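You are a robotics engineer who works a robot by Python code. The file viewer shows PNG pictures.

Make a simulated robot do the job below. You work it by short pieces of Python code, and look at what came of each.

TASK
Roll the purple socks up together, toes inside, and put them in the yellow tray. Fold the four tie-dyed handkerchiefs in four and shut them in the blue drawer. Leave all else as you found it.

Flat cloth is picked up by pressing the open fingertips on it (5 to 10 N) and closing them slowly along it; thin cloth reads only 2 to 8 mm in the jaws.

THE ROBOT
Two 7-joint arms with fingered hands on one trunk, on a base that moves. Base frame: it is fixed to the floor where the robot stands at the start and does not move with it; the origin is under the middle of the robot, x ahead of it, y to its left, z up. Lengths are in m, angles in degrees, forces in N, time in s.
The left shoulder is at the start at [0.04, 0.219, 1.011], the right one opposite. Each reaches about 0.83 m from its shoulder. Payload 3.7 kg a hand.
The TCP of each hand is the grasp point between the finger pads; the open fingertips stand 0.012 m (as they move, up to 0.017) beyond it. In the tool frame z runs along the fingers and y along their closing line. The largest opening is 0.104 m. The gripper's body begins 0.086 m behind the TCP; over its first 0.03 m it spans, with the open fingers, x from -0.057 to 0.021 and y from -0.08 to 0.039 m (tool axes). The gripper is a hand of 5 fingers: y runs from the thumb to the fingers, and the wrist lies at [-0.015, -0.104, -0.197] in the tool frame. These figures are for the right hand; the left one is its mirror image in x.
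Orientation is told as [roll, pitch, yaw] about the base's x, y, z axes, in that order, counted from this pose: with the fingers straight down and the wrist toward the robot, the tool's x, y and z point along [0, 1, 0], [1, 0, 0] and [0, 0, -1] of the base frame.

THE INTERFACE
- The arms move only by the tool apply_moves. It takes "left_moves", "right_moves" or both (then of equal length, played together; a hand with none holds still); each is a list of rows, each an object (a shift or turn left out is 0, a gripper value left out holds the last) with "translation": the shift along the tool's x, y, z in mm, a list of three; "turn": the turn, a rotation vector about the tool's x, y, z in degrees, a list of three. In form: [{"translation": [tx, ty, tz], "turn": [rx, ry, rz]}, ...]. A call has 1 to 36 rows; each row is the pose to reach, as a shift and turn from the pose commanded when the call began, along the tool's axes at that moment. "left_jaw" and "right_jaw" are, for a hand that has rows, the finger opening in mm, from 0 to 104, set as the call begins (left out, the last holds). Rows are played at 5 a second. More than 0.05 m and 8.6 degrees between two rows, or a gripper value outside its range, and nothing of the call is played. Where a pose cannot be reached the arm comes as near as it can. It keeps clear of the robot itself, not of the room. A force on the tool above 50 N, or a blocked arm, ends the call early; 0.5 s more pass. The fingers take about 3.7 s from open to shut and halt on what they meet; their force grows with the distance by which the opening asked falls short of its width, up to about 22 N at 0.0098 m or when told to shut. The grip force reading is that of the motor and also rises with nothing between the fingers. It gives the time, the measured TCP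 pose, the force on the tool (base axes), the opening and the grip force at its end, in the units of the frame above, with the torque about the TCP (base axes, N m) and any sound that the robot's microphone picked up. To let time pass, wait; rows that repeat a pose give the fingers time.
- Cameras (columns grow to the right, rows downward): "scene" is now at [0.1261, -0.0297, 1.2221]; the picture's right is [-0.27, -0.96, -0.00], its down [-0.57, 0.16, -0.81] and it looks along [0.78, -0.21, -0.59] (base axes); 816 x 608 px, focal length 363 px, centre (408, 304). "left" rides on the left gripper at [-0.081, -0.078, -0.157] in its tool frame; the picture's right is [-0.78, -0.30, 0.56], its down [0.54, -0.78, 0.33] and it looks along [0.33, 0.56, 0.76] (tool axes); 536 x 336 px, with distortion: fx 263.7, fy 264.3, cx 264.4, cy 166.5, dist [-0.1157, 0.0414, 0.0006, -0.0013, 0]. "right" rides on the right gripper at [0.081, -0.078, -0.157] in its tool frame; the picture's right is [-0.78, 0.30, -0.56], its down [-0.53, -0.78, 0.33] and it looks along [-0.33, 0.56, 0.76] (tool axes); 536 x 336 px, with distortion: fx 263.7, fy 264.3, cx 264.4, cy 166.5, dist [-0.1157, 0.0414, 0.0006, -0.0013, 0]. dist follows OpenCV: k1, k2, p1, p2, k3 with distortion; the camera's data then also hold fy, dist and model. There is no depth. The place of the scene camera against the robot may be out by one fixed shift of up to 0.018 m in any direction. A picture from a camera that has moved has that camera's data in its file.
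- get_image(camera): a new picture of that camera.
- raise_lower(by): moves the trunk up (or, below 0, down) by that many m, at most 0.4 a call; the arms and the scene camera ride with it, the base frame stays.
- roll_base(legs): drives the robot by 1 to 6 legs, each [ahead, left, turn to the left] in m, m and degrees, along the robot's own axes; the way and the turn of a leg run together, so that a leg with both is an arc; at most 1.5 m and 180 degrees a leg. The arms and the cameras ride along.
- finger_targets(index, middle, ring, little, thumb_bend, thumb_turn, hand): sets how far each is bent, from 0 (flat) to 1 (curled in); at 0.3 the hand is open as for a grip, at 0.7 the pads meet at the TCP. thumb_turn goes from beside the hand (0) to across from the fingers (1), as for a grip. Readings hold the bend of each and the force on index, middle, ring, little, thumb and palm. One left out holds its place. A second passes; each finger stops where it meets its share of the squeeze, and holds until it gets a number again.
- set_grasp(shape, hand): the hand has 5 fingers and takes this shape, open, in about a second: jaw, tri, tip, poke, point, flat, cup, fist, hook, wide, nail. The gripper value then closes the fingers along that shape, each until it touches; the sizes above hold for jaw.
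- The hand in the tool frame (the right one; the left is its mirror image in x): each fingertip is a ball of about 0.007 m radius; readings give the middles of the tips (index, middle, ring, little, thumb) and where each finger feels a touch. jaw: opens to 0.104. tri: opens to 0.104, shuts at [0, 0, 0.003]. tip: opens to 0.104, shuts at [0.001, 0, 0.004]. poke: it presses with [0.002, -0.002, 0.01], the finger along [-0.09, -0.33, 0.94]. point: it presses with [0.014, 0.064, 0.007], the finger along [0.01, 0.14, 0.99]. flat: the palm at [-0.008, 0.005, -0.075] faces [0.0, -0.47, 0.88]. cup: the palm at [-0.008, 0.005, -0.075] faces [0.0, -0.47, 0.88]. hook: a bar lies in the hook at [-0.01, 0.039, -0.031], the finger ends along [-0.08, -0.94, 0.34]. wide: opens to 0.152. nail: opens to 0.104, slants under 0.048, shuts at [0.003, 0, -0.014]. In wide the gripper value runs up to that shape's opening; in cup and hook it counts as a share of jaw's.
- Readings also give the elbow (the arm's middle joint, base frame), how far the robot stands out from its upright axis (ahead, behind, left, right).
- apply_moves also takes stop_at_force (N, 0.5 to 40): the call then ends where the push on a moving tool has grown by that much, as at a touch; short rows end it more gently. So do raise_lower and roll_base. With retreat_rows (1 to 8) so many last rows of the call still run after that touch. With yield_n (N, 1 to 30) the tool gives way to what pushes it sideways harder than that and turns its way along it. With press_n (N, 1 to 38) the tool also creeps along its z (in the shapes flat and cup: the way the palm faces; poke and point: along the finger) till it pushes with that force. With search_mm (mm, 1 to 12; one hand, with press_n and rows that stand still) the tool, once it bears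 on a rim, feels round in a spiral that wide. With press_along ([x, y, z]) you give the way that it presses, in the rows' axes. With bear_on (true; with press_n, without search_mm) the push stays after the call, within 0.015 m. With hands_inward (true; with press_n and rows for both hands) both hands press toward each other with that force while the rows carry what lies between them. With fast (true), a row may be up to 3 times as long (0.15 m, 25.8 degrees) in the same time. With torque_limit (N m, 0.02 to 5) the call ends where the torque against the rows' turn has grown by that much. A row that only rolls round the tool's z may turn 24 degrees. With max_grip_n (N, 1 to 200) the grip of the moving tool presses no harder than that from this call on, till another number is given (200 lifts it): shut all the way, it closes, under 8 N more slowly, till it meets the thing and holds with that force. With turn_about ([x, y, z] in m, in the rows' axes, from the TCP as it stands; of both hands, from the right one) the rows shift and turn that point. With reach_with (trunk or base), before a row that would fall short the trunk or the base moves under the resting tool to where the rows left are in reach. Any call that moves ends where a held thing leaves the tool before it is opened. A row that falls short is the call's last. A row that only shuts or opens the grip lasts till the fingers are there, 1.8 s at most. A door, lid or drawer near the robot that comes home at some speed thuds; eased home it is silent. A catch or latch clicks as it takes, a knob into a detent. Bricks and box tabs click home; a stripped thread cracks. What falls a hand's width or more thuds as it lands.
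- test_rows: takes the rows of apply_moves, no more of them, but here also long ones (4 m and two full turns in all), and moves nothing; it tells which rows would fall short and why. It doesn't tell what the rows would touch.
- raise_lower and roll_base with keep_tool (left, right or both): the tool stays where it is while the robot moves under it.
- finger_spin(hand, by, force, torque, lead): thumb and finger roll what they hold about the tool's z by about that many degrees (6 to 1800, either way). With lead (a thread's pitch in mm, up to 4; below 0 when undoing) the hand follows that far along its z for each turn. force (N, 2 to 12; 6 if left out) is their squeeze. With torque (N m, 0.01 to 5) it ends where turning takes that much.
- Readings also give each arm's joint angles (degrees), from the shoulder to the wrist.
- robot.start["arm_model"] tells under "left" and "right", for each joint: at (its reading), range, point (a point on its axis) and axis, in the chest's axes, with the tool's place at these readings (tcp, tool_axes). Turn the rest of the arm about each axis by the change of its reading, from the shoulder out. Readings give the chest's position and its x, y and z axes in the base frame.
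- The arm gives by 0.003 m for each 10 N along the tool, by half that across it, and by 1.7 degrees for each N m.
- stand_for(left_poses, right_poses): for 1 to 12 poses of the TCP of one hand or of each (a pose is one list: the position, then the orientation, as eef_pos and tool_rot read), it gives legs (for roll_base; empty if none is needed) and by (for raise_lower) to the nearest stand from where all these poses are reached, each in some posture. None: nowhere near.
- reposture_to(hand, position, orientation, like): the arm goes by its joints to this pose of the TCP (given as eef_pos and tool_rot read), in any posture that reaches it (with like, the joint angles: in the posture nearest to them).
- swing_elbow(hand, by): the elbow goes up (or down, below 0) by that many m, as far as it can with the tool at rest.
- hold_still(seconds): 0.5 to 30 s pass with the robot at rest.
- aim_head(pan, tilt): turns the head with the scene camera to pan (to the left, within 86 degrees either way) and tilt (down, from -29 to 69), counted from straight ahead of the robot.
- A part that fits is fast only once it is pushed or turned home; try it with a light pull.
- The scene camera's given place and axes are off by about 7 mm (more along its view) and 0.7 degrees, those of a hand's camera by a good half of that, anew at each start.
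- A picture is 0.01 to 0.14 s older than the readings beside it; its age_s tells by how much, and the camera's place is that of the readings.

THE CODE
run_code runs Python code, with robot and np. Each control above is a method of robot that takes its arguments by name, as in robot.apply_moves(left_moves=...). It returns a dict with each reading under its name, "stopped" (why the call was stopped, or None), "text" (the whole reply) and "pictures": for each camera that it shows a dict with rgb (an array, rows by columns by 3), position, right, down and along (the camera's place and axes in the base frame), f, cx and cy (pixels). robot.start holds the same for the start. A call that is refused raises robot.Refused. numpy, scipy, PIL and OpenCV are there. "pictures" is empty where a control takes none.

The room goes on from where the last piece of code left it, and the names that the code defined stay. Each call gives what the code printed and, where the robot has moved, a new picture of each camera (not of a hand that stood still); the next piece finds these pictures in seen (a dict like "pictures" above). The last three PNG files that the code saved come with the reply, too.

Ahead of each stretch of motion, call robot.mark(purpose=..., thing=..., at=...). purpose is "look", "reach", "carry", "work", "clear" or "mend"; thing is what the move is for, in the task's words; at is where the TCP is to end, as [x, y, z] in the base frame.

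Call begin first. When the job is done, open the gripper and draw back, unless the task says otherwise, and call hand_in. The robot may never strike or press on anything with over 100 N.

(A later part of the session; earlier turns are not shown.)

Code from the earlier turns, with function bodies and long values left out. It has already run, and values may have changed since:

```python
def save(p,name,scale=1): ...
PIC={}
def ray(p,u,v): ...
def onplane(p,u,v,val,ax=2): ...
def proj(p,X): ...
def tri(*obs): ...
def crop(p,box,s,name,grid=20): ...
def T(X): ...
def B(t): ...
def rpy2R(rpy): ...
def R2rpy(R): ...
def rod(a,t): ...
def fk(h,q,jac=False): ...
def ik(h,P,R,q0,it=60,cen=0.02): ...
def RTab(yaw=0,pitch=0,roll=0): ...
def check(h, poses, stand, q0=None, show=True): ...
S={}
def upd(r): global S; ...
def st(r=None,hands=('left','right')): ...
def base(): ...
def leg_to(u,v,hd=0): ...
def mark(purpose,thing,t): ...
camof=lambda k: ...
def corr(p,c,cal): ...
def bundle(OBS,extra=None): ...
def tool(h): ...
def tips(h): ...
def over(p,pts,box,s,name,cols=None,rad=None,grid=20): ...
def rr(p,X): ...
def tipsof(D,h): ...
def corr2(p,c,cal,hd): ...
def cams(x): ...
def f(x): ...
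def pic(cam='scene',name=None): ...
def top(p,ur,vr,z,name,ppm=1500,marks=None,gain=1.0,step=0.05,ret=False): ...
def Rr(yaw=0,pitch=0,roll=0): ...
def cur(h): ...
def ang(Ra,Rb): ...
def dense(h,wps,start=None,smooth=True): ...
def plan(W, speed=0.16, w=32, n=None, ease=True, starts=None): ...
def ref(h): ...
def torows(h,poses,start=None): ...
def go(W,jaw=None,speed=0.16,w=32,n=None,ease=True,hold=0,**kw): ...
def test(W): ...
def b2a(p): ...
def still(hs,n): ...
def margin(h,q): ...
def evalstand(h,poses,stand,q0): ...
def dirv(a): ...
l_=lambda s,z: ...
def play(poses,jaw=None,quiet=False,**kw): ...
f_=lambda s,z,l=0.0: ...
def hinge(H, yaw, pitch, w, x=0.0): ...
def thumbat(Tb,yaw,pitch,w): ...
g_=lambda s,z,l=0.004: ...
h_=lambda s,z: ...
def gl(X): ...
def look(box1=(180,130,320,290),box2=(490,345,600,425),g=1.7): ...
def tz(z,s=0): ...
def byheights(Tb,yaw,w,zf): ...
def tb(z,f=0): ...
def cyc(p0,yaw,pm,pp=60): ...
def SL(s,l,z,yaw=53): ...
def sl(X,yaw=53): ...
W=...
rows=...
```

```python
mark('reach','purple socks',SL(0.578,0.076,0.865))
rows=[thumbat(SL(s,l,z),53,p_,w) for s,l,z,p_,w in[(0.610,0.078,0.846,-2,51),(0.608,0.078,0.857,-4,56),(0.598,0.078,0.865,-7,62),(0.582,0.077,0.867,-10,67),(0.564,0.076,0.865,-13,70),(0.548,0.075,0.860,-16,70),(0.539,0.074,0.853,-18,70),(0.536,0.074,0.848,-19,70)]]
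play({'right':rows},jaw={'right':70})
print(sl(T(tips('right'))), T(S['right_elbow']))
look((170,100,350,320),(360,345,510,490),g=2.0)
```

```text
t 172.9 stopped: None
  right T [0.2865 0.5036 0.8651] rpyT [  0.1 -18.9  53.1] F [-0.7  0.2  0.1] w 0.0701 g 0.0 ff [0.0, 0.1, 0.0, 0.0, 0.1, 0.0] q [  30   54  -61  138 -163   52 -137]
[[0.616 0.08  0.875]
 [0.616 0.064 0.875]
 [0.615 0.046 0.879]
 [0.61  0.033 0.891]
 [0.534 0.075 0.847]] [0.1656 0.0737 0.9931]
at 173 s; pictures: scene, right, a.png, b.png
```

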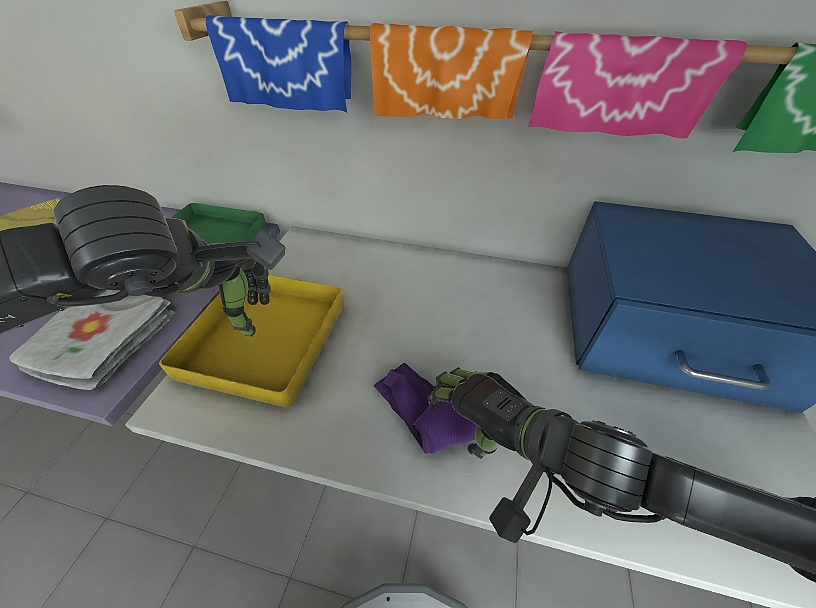

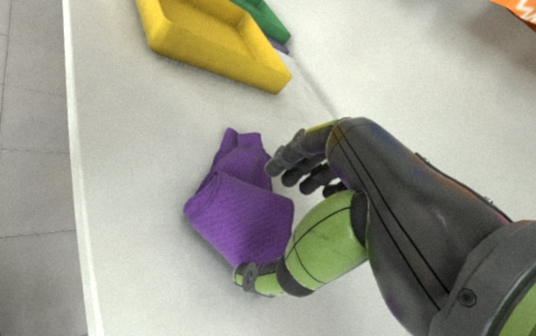

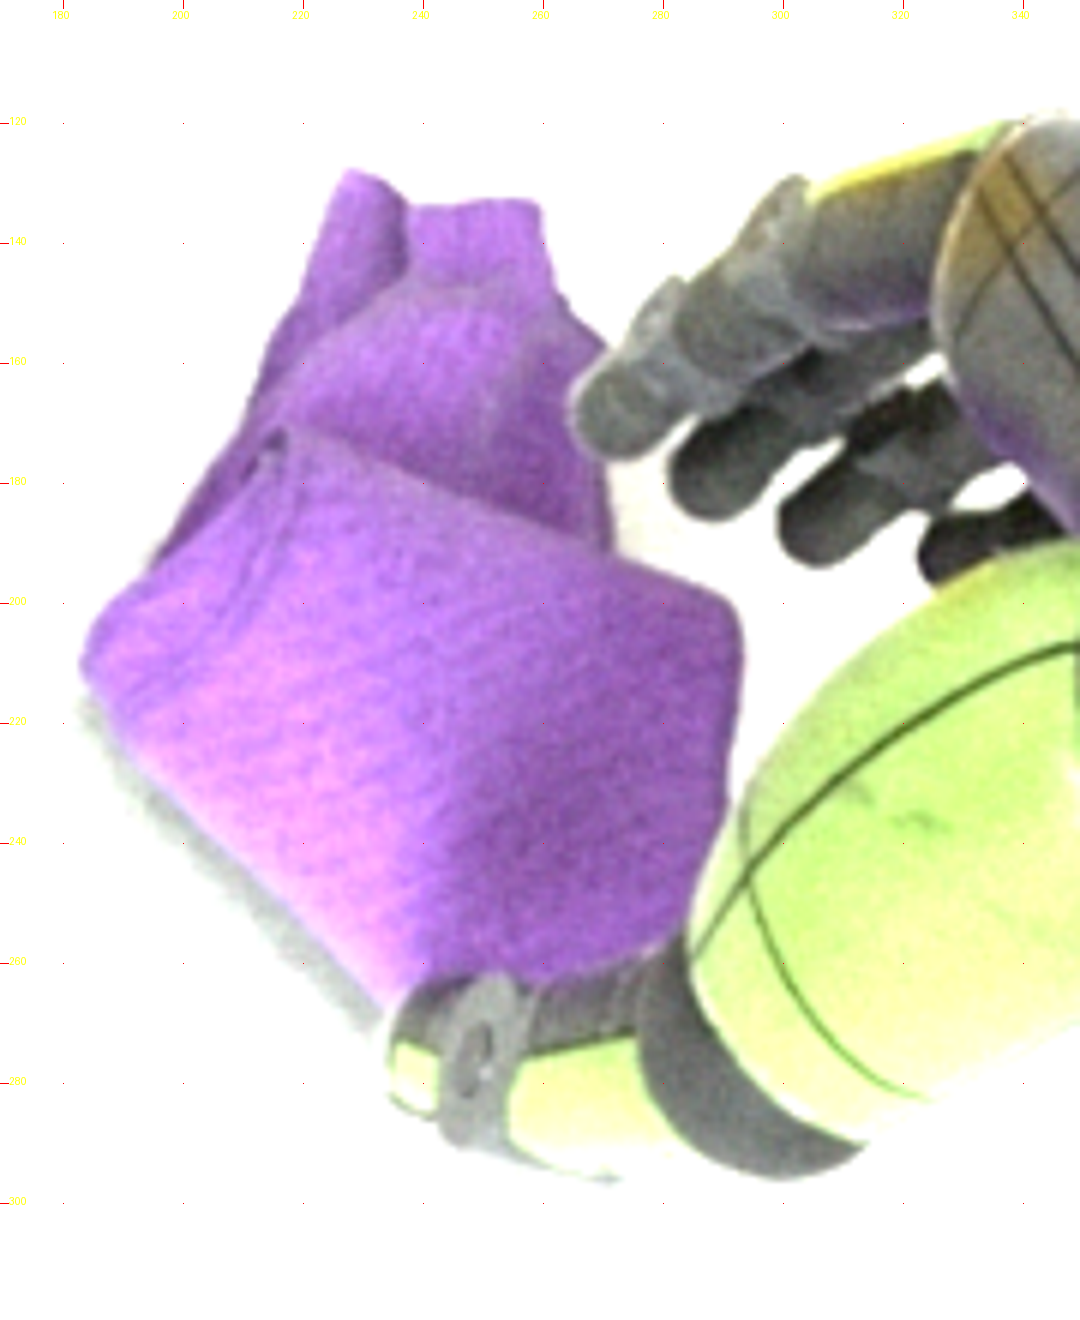

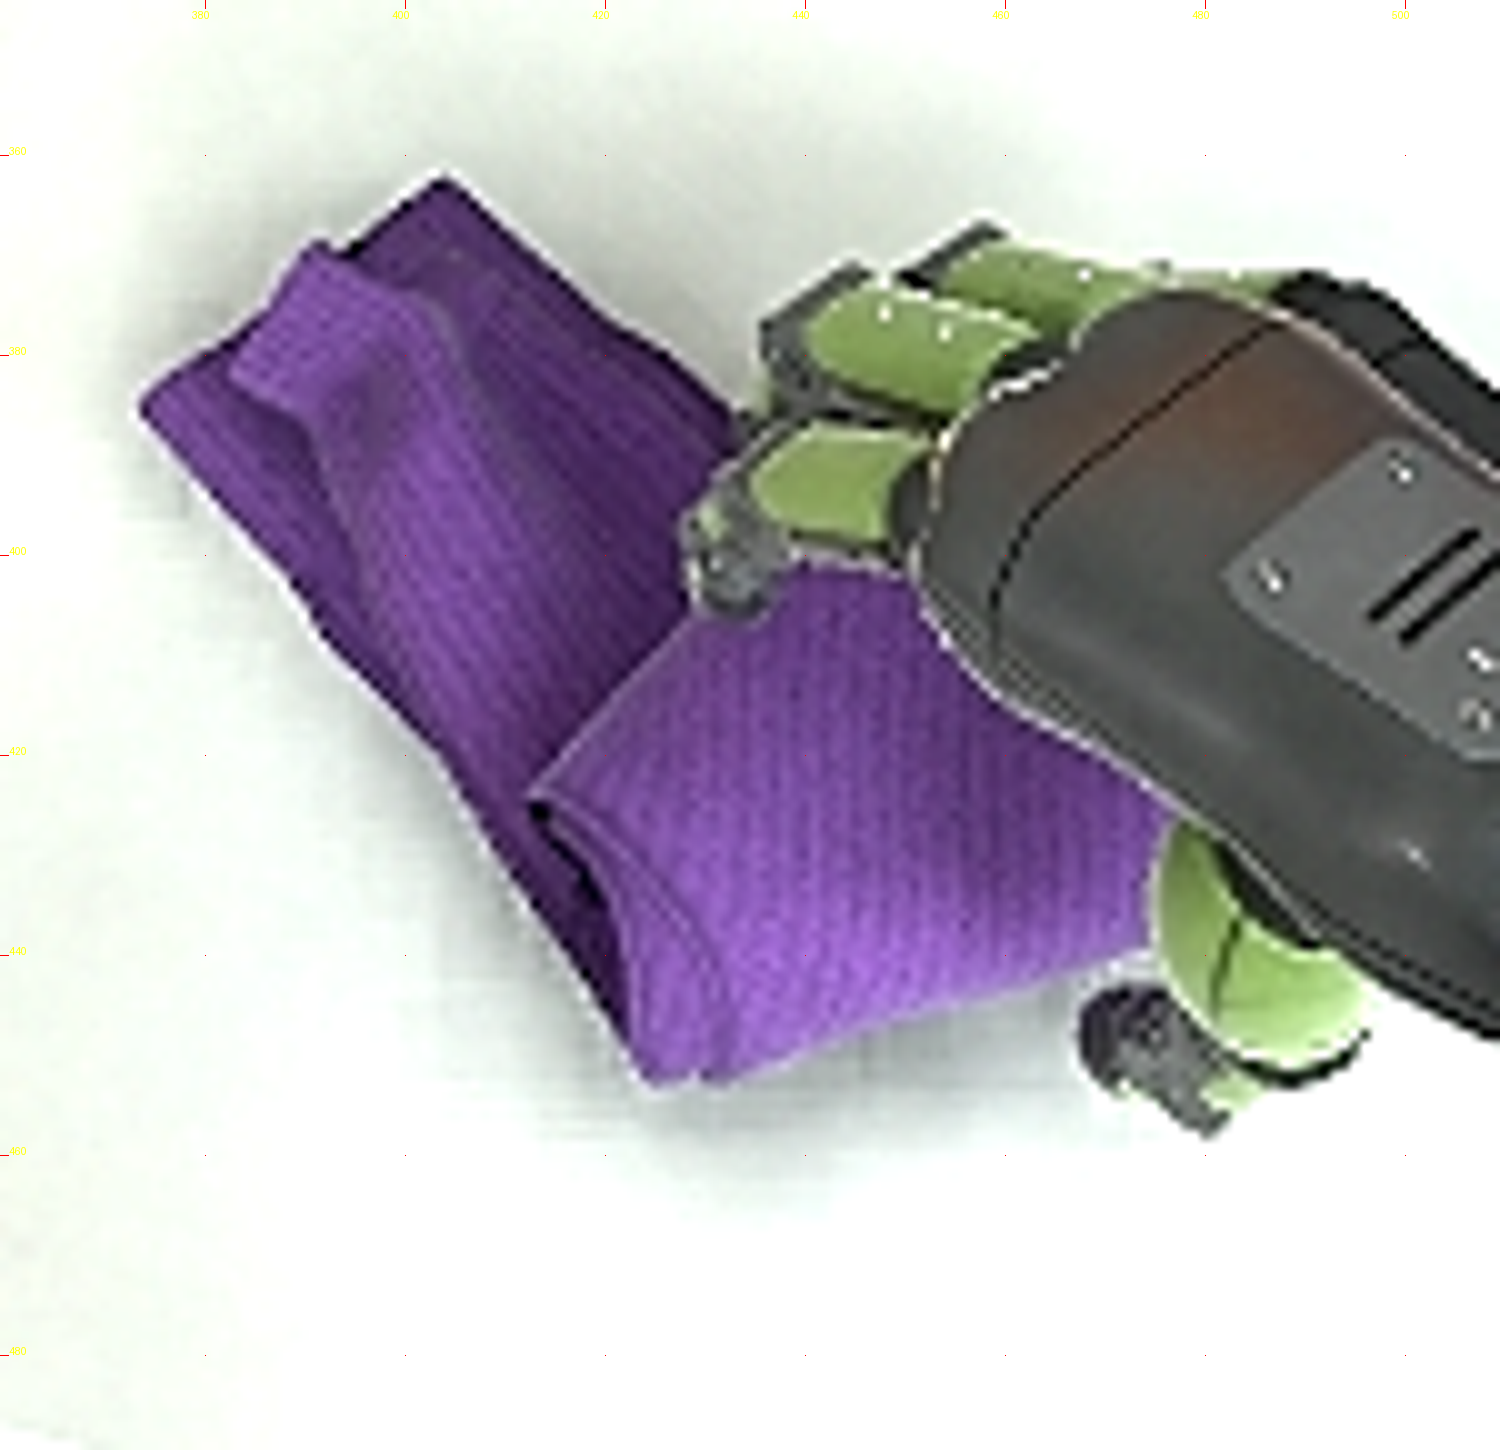

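```python
for a,b in [((413,423),(217,170)),((425,452),(183,210))]:
    X,e=tri((PIC['sx'],*a),(PIC['rx'],*b));print(sl(T(X)),e)
for z in(0.825,0.835,0.845):
    print(z,'front r',sl(np.array([T(onplane(PIC['rx'],*b,z)) for b in[(218,170),(245,182),(271,191),(291,199)]]))[:,:2].tolist(),'s',sl(np.array([T(onplane(PIC['sx'],*b,z)) for b in[(413,423),(421,414),(428,406)]]))[:,:2].tolist())
for z in(0.812,0.82,0.83):
    print(z,'rear r',sl(np.array([T(onplane(PIC['rx'],*b,z)) for b in[(185,215),(200,235),(217,251),(233,268)]]))[:,:2].tolist(),'s',sl(np.array([T(onplane(PIC['sx'],*b,z)) for b in[(426,453),(450,446),(474,439)]]))[:,:2].tolist())
print('cuff',sl(np.array([T(onplane(PIC['sx'],*b,0.806)) for b in[(374,385),(404,362)]])))
top('rx',(0.2,0.46),(0.42,0.70),0.83,'a.png',ppm=3500,gain=1.6,step=0.02,marks=T(tips('right')))
```

```text
[[0.624 0.113 0.834]] [0.001, 0.001]
[[0.584 0.122 0.813]] [0.001, 0.001]
0.825 front r [[0.634, 0.108], [0.641, 0.078], [0.651, 0.046], [0.658, 0.018]] s [[0.627, 0.111], [0.63, 0.091], [0.634, 0.073]]
0.835 front r [[0.623, 0.111], [0.629, 0.083], [0.639, 0.053], [0.645, 0.026]] s [[0.623, 0.114], [0.627, 0.095], [0.63, 0.077]]
0.845 front r [[0.612, 0.114], [0.618, 0.088], [0.626, 0.06], [0.633, 0.035]] s [[0.619, 0.117], [0.623, 0.098], [0.626, 0.081]]
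0.812 rear r [[0.582, 0.117], [0.572, 0.1], [0.566, 0.082], [0.558, 0.065]] s [[0.582, 0.122], [0.567, 0.086], [0.551, 0.049]]
0.82 rear r [[0.576, 0.119], [0.566, 0.102], [0.561, 0.085], [0.554, 0.069]] s [[0.58, 0.124], [0.565, 0.089], [0.549, 0.053]]
0.83 rear r [[0.569, 0.121], [0.56, 0.106], [0.554, 0.09], [0.548, 0.074]] s [[0.577, 0.127], [0.562, 0.093], [0.547, 0.057]]
cuff [[0.732 0.113 0.806]
 [0.737 0.041 0.806]]
at 173 s; pictures: a.png
```

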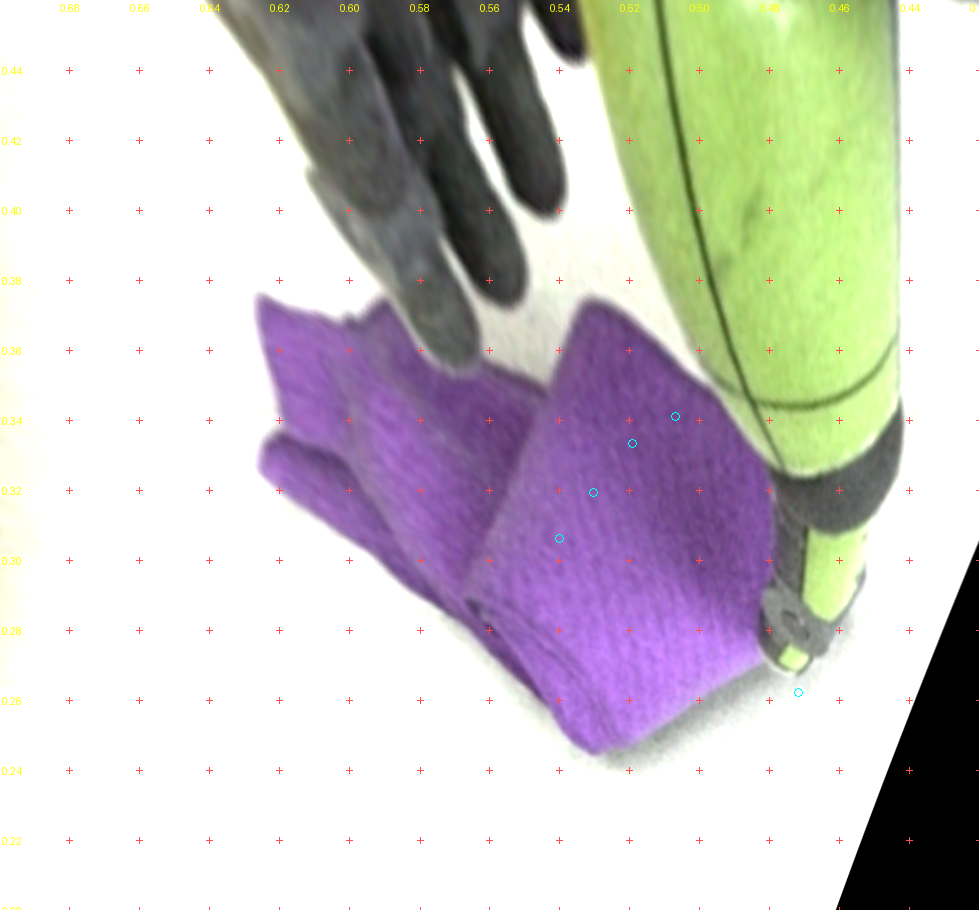

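```python
mark('work','purple socks',SL(0.60,0.074,0.822))
go({'right':[thumbat(SL(0.539,0.074,0.826),53,-21,70),thumbat(SL(0.543,0.074,0.8150),53,-21,70)]},speed=0.06)
print(sl(T(tips('right'))))
rows=[thumbat(SL(s,0.074,z),53,p_,w) for s,z,p_,w in[(0.547,0.8148,-21,64),(0.552,0.8145,-21,57),(0.558,0.8145,-21,49),(0.565,0.8145,-21.5,41),(0.571,0.8145,-22,34),(0.575,0.8145,-23,29),(0.577,0.8145,-24,27)]]
play({'right':rows},jaw={'right':40})
print(sl(T(tips('right'))), T(S['right_elbow']))
look((170,100,350,320),(360,345,510,490),g=2.0)
```

```text
t 174.1 stopped: None
  right T [0.2901 0.5088 0.8333] rpyT [  0.1 -20.8  52.8] F [-0.7  0.1  0.7] w 0.0701 g 0.1 ff [0.0, 0.0, 0.0, 0.1, 0.0, 0.1] q [  10   45  -44  133 -164   48 -152]
[[0.622 0.081 0.844]
 [0.622 0.064 0.844]
 [0.621 0.046 0.849]
 [0.615 0.033 0.86 ]
 [0.541 0.075 0.814]]
t 176.0 stopped: None
  right T [0.2984 0.5192 0.8262] rpyT [  0.1 -24.   52.8] F [-1.1  0.   2. ] w 0.0271 g 0.9 ff [0.0, 0.0, 0.0, 0.1, 0.0, 0.0] q [   5   40  -39  130 -164   45 -159]
[[0.612 0.08  0.831]
 [0.613 0.064 0.83 ]
 [0.608 0.046 0.831]
 [0.604 0.031 0.843]
 [0.577 0.074 0.816]] [0.0835 0.107  0.9129]
at 176 s; pictures: scene, right, a.png, b.png
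```

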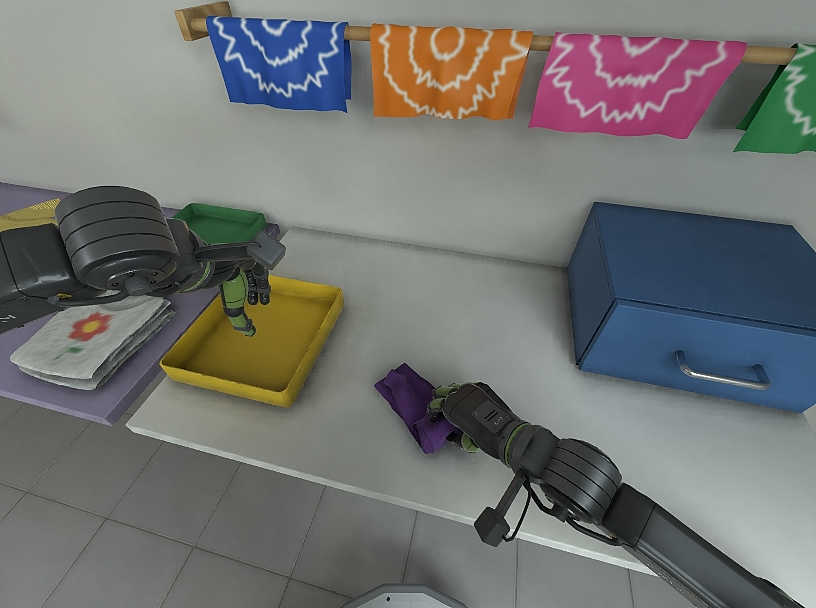

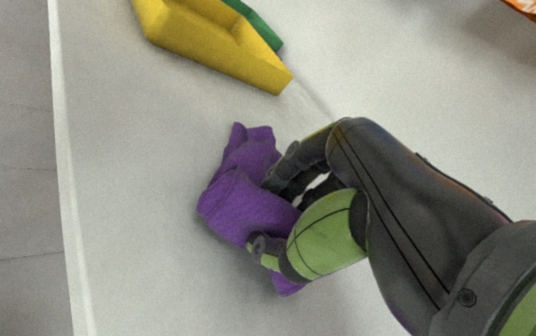

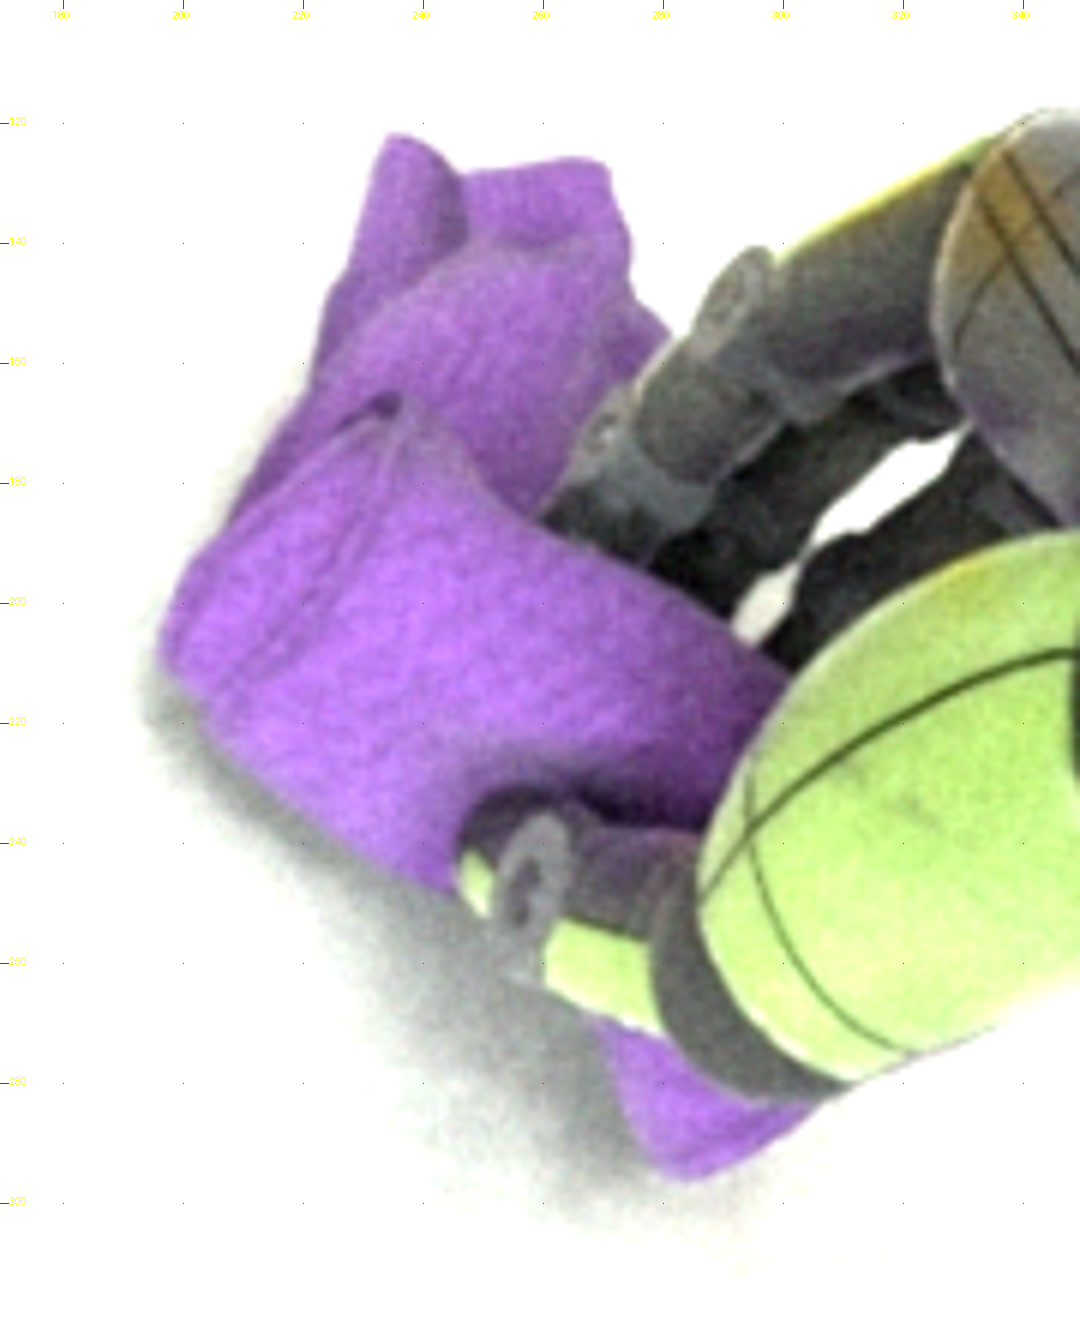

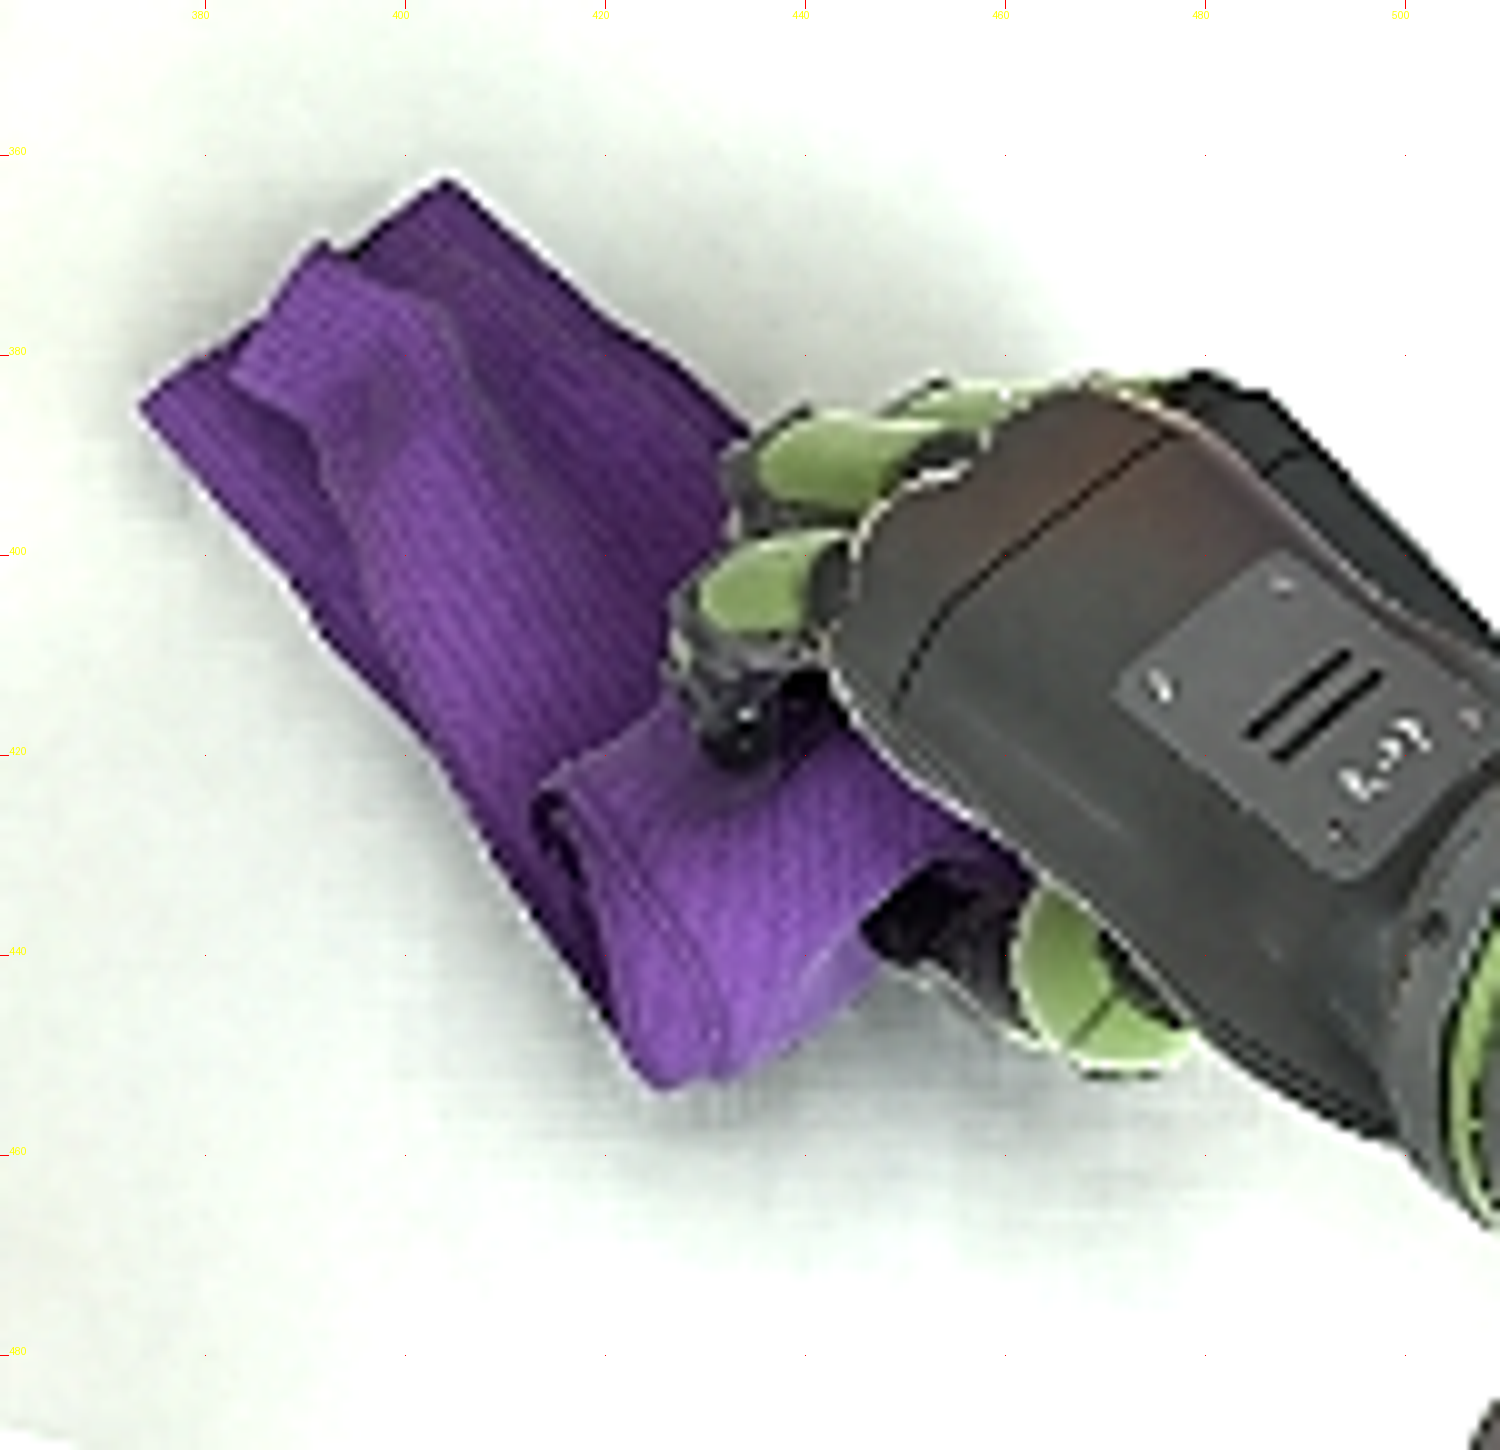

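```python
mark('work','purple socks',SL(0.607,0.075,0.85))
play({'right':[(SL(s,0.074,z),Rr(53,-24)) for s,z in[(0.596,0.8245),(0.598,0.8235),(0.599,0.823)]]},jaw={'right':16})
print(sl(T(tips('right'))))
W={'right':[(SL(0.600,0.074,0.838),Rr(53,-12)),(SL(0.603,0.075,0.852),Rr(53,15)),(SL(0.605,0.076,0.856),Rr(53,42)),(SL(0.603,0.076,0.853),Rr(53,64))]}
go(W,speed=0.06,w=32)
print(sl(T(tips('right'))), T(S['right_elbow']))
look((170,100,350,320),(360,345,510,490),g=2.2)
```

```text
t 177.1 stopped: None
  right T [0.301  0.523  0.8255] rpyT [  0.1 -24.2  52.9] F [-0.9 -0.7  4. ] w 0.0158 g 4.5 ff [0.0, 0.0, 0.0, 0.0, 0.1, 0.0] q [   6   39  -40  129 -164   44 -159]
[[0.612 0.08  0.827]
 [0.612 0.063 0.828]
 [0.608 0.046 0.828]
 [0.604 0.032 0.841]
 [0.588 0.075 0.818]]
t 181.3 stopped: None
  right T [0.3021 0.5267 0.8531] rpyT [-0.1 64.2 52.9] F [ 0.5 -0.5 -0.4] w 0.0126 g 0.3 ff [0.0, 0.1, 0.1, 0.0, 0.0, 0.1] q [  76    6  -93   67  -90  106 -156]
[[0.604 0.082 0.84 ]
 [0.603 0.065 0.84 ]
 [0.604 0.049 0.848]
 [0.617 0.033 0.852]
 [0.593 0.076 0.867]] [0.3032 0.3461 1.086 ]
at 181 s; pictures: scene, right, a.png, b.png
```

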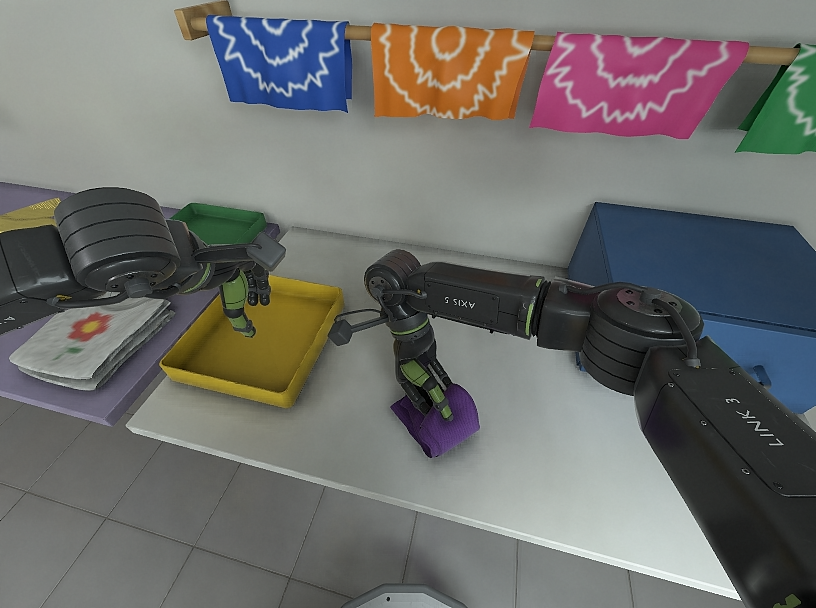

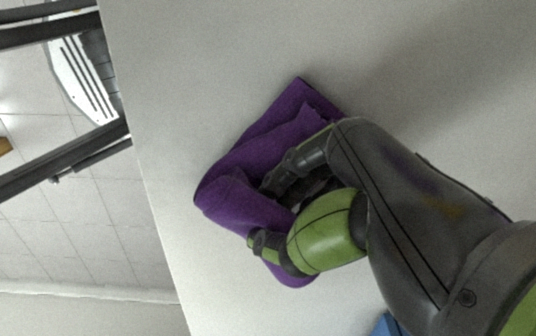

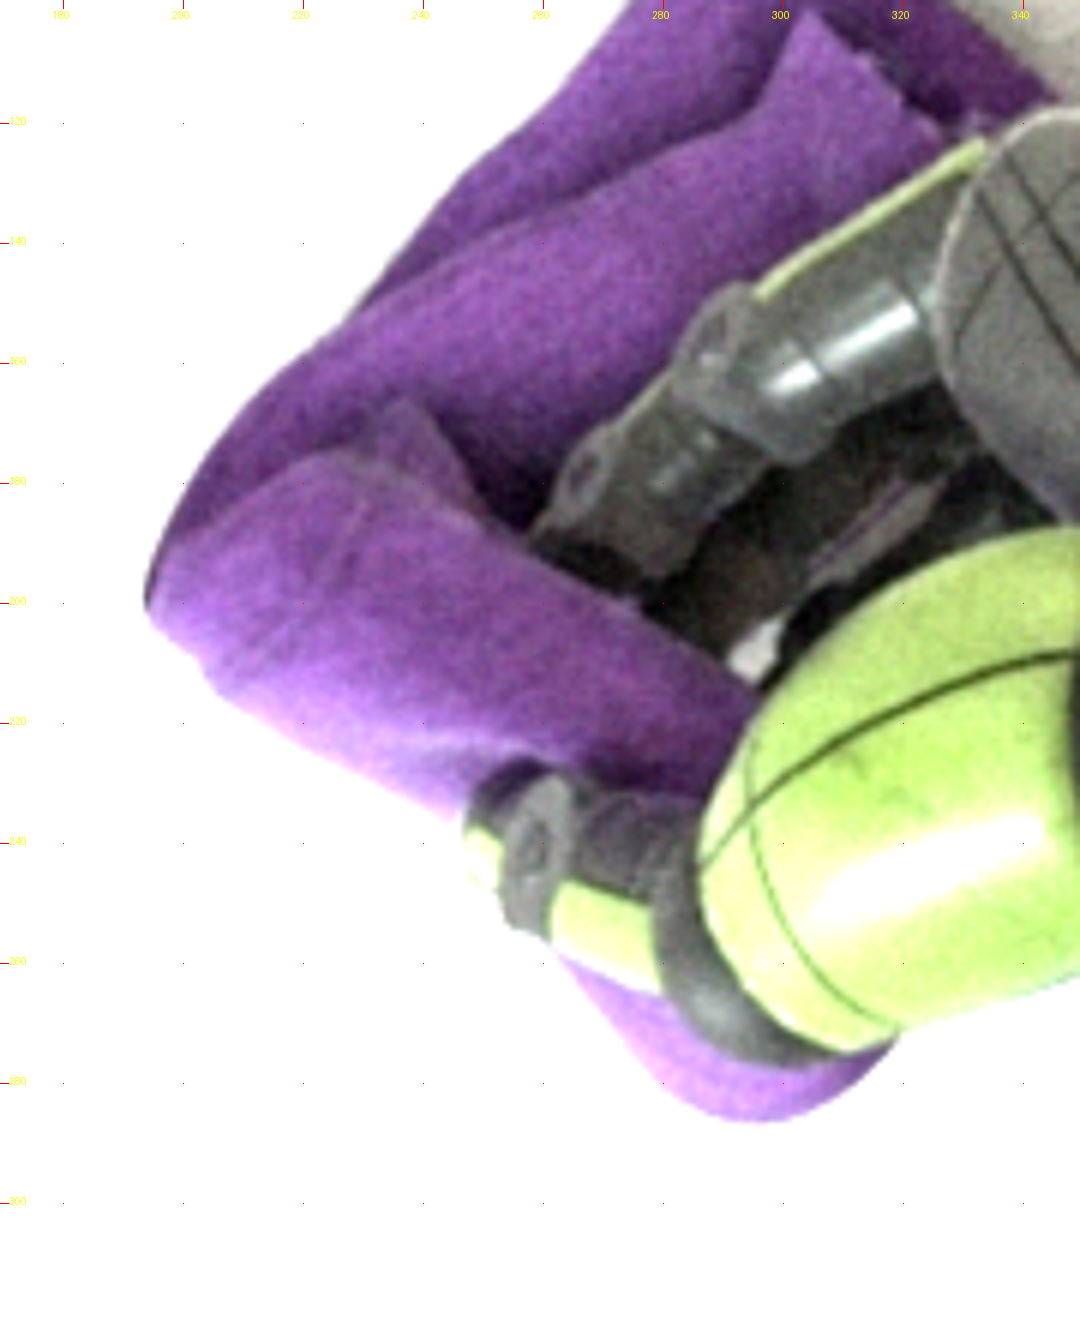

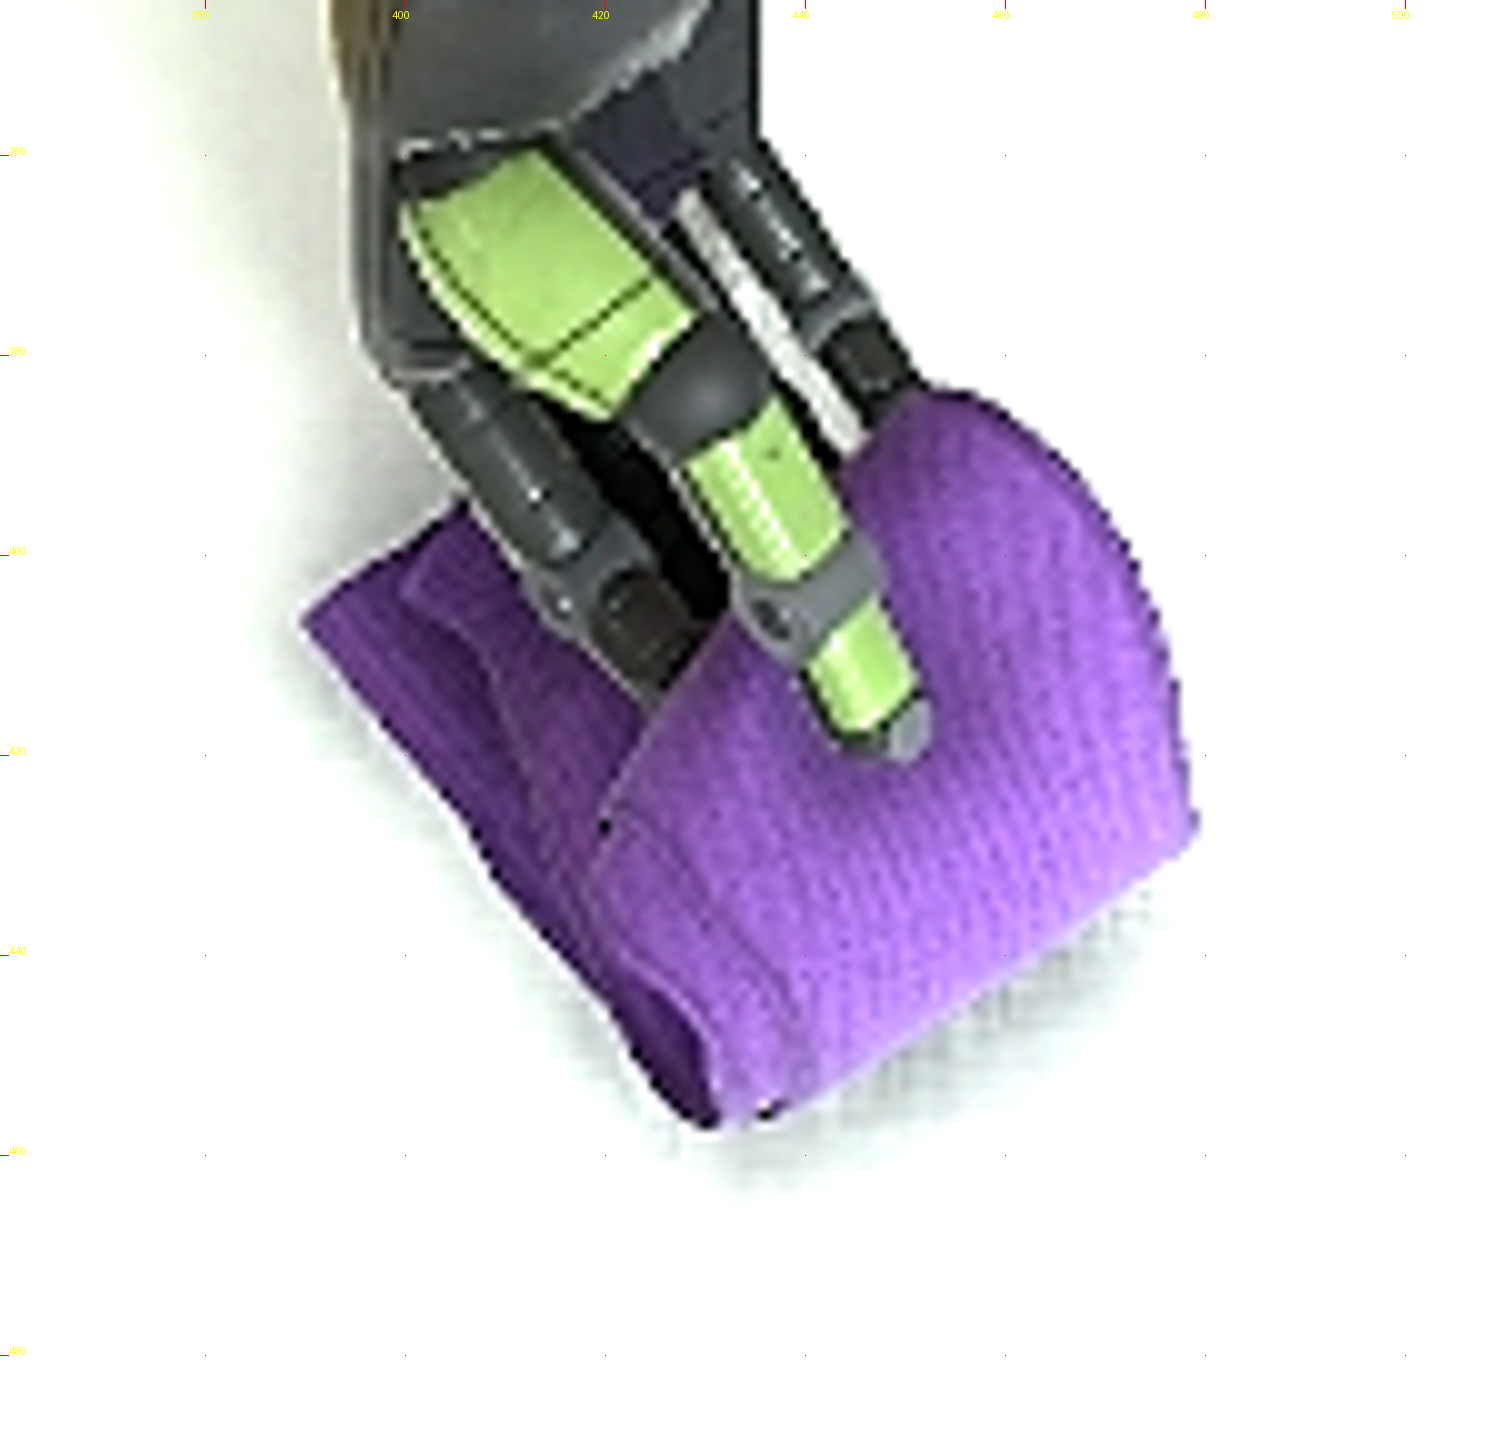

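```python
mark('work','purple socks',SL(0.632,0.076,0.84))
W={'right':[(SL(0.590,0.076,0.850),Rr(53,66)),(SL(0.587,0.076,0.844),Rr(53,66)),(SL(0.600,0.076,0.8395),Rr(53,65))]}
go(W,speed=0.04,w=28)
print(sl(T(tips('right'))))
look((170,100,350,320),(360,345,510,490),g=2.2)
```

```text
t 182.7 stopped: None
  right T [0.2998 0.5247 0.84  ] rpyT [ 0.1 65.  53. ] F [ 0.2 -0.6  0. ] w 0.0126 g 0.6 ff [0.0, 0.0, 0.1, 0.0, 0.0, 0.0] q [  77    6  -98   66  -87  102 -157]
[[0.601 0.082 0.827]
 [0.6   0.066 0.827]
 [0.601 0.05  0.835]
 [0.614 0.034 0.838]
 [0.59  0.076 0.854]]
at 183 s; pictures: scene, right, a.png, b.png
```

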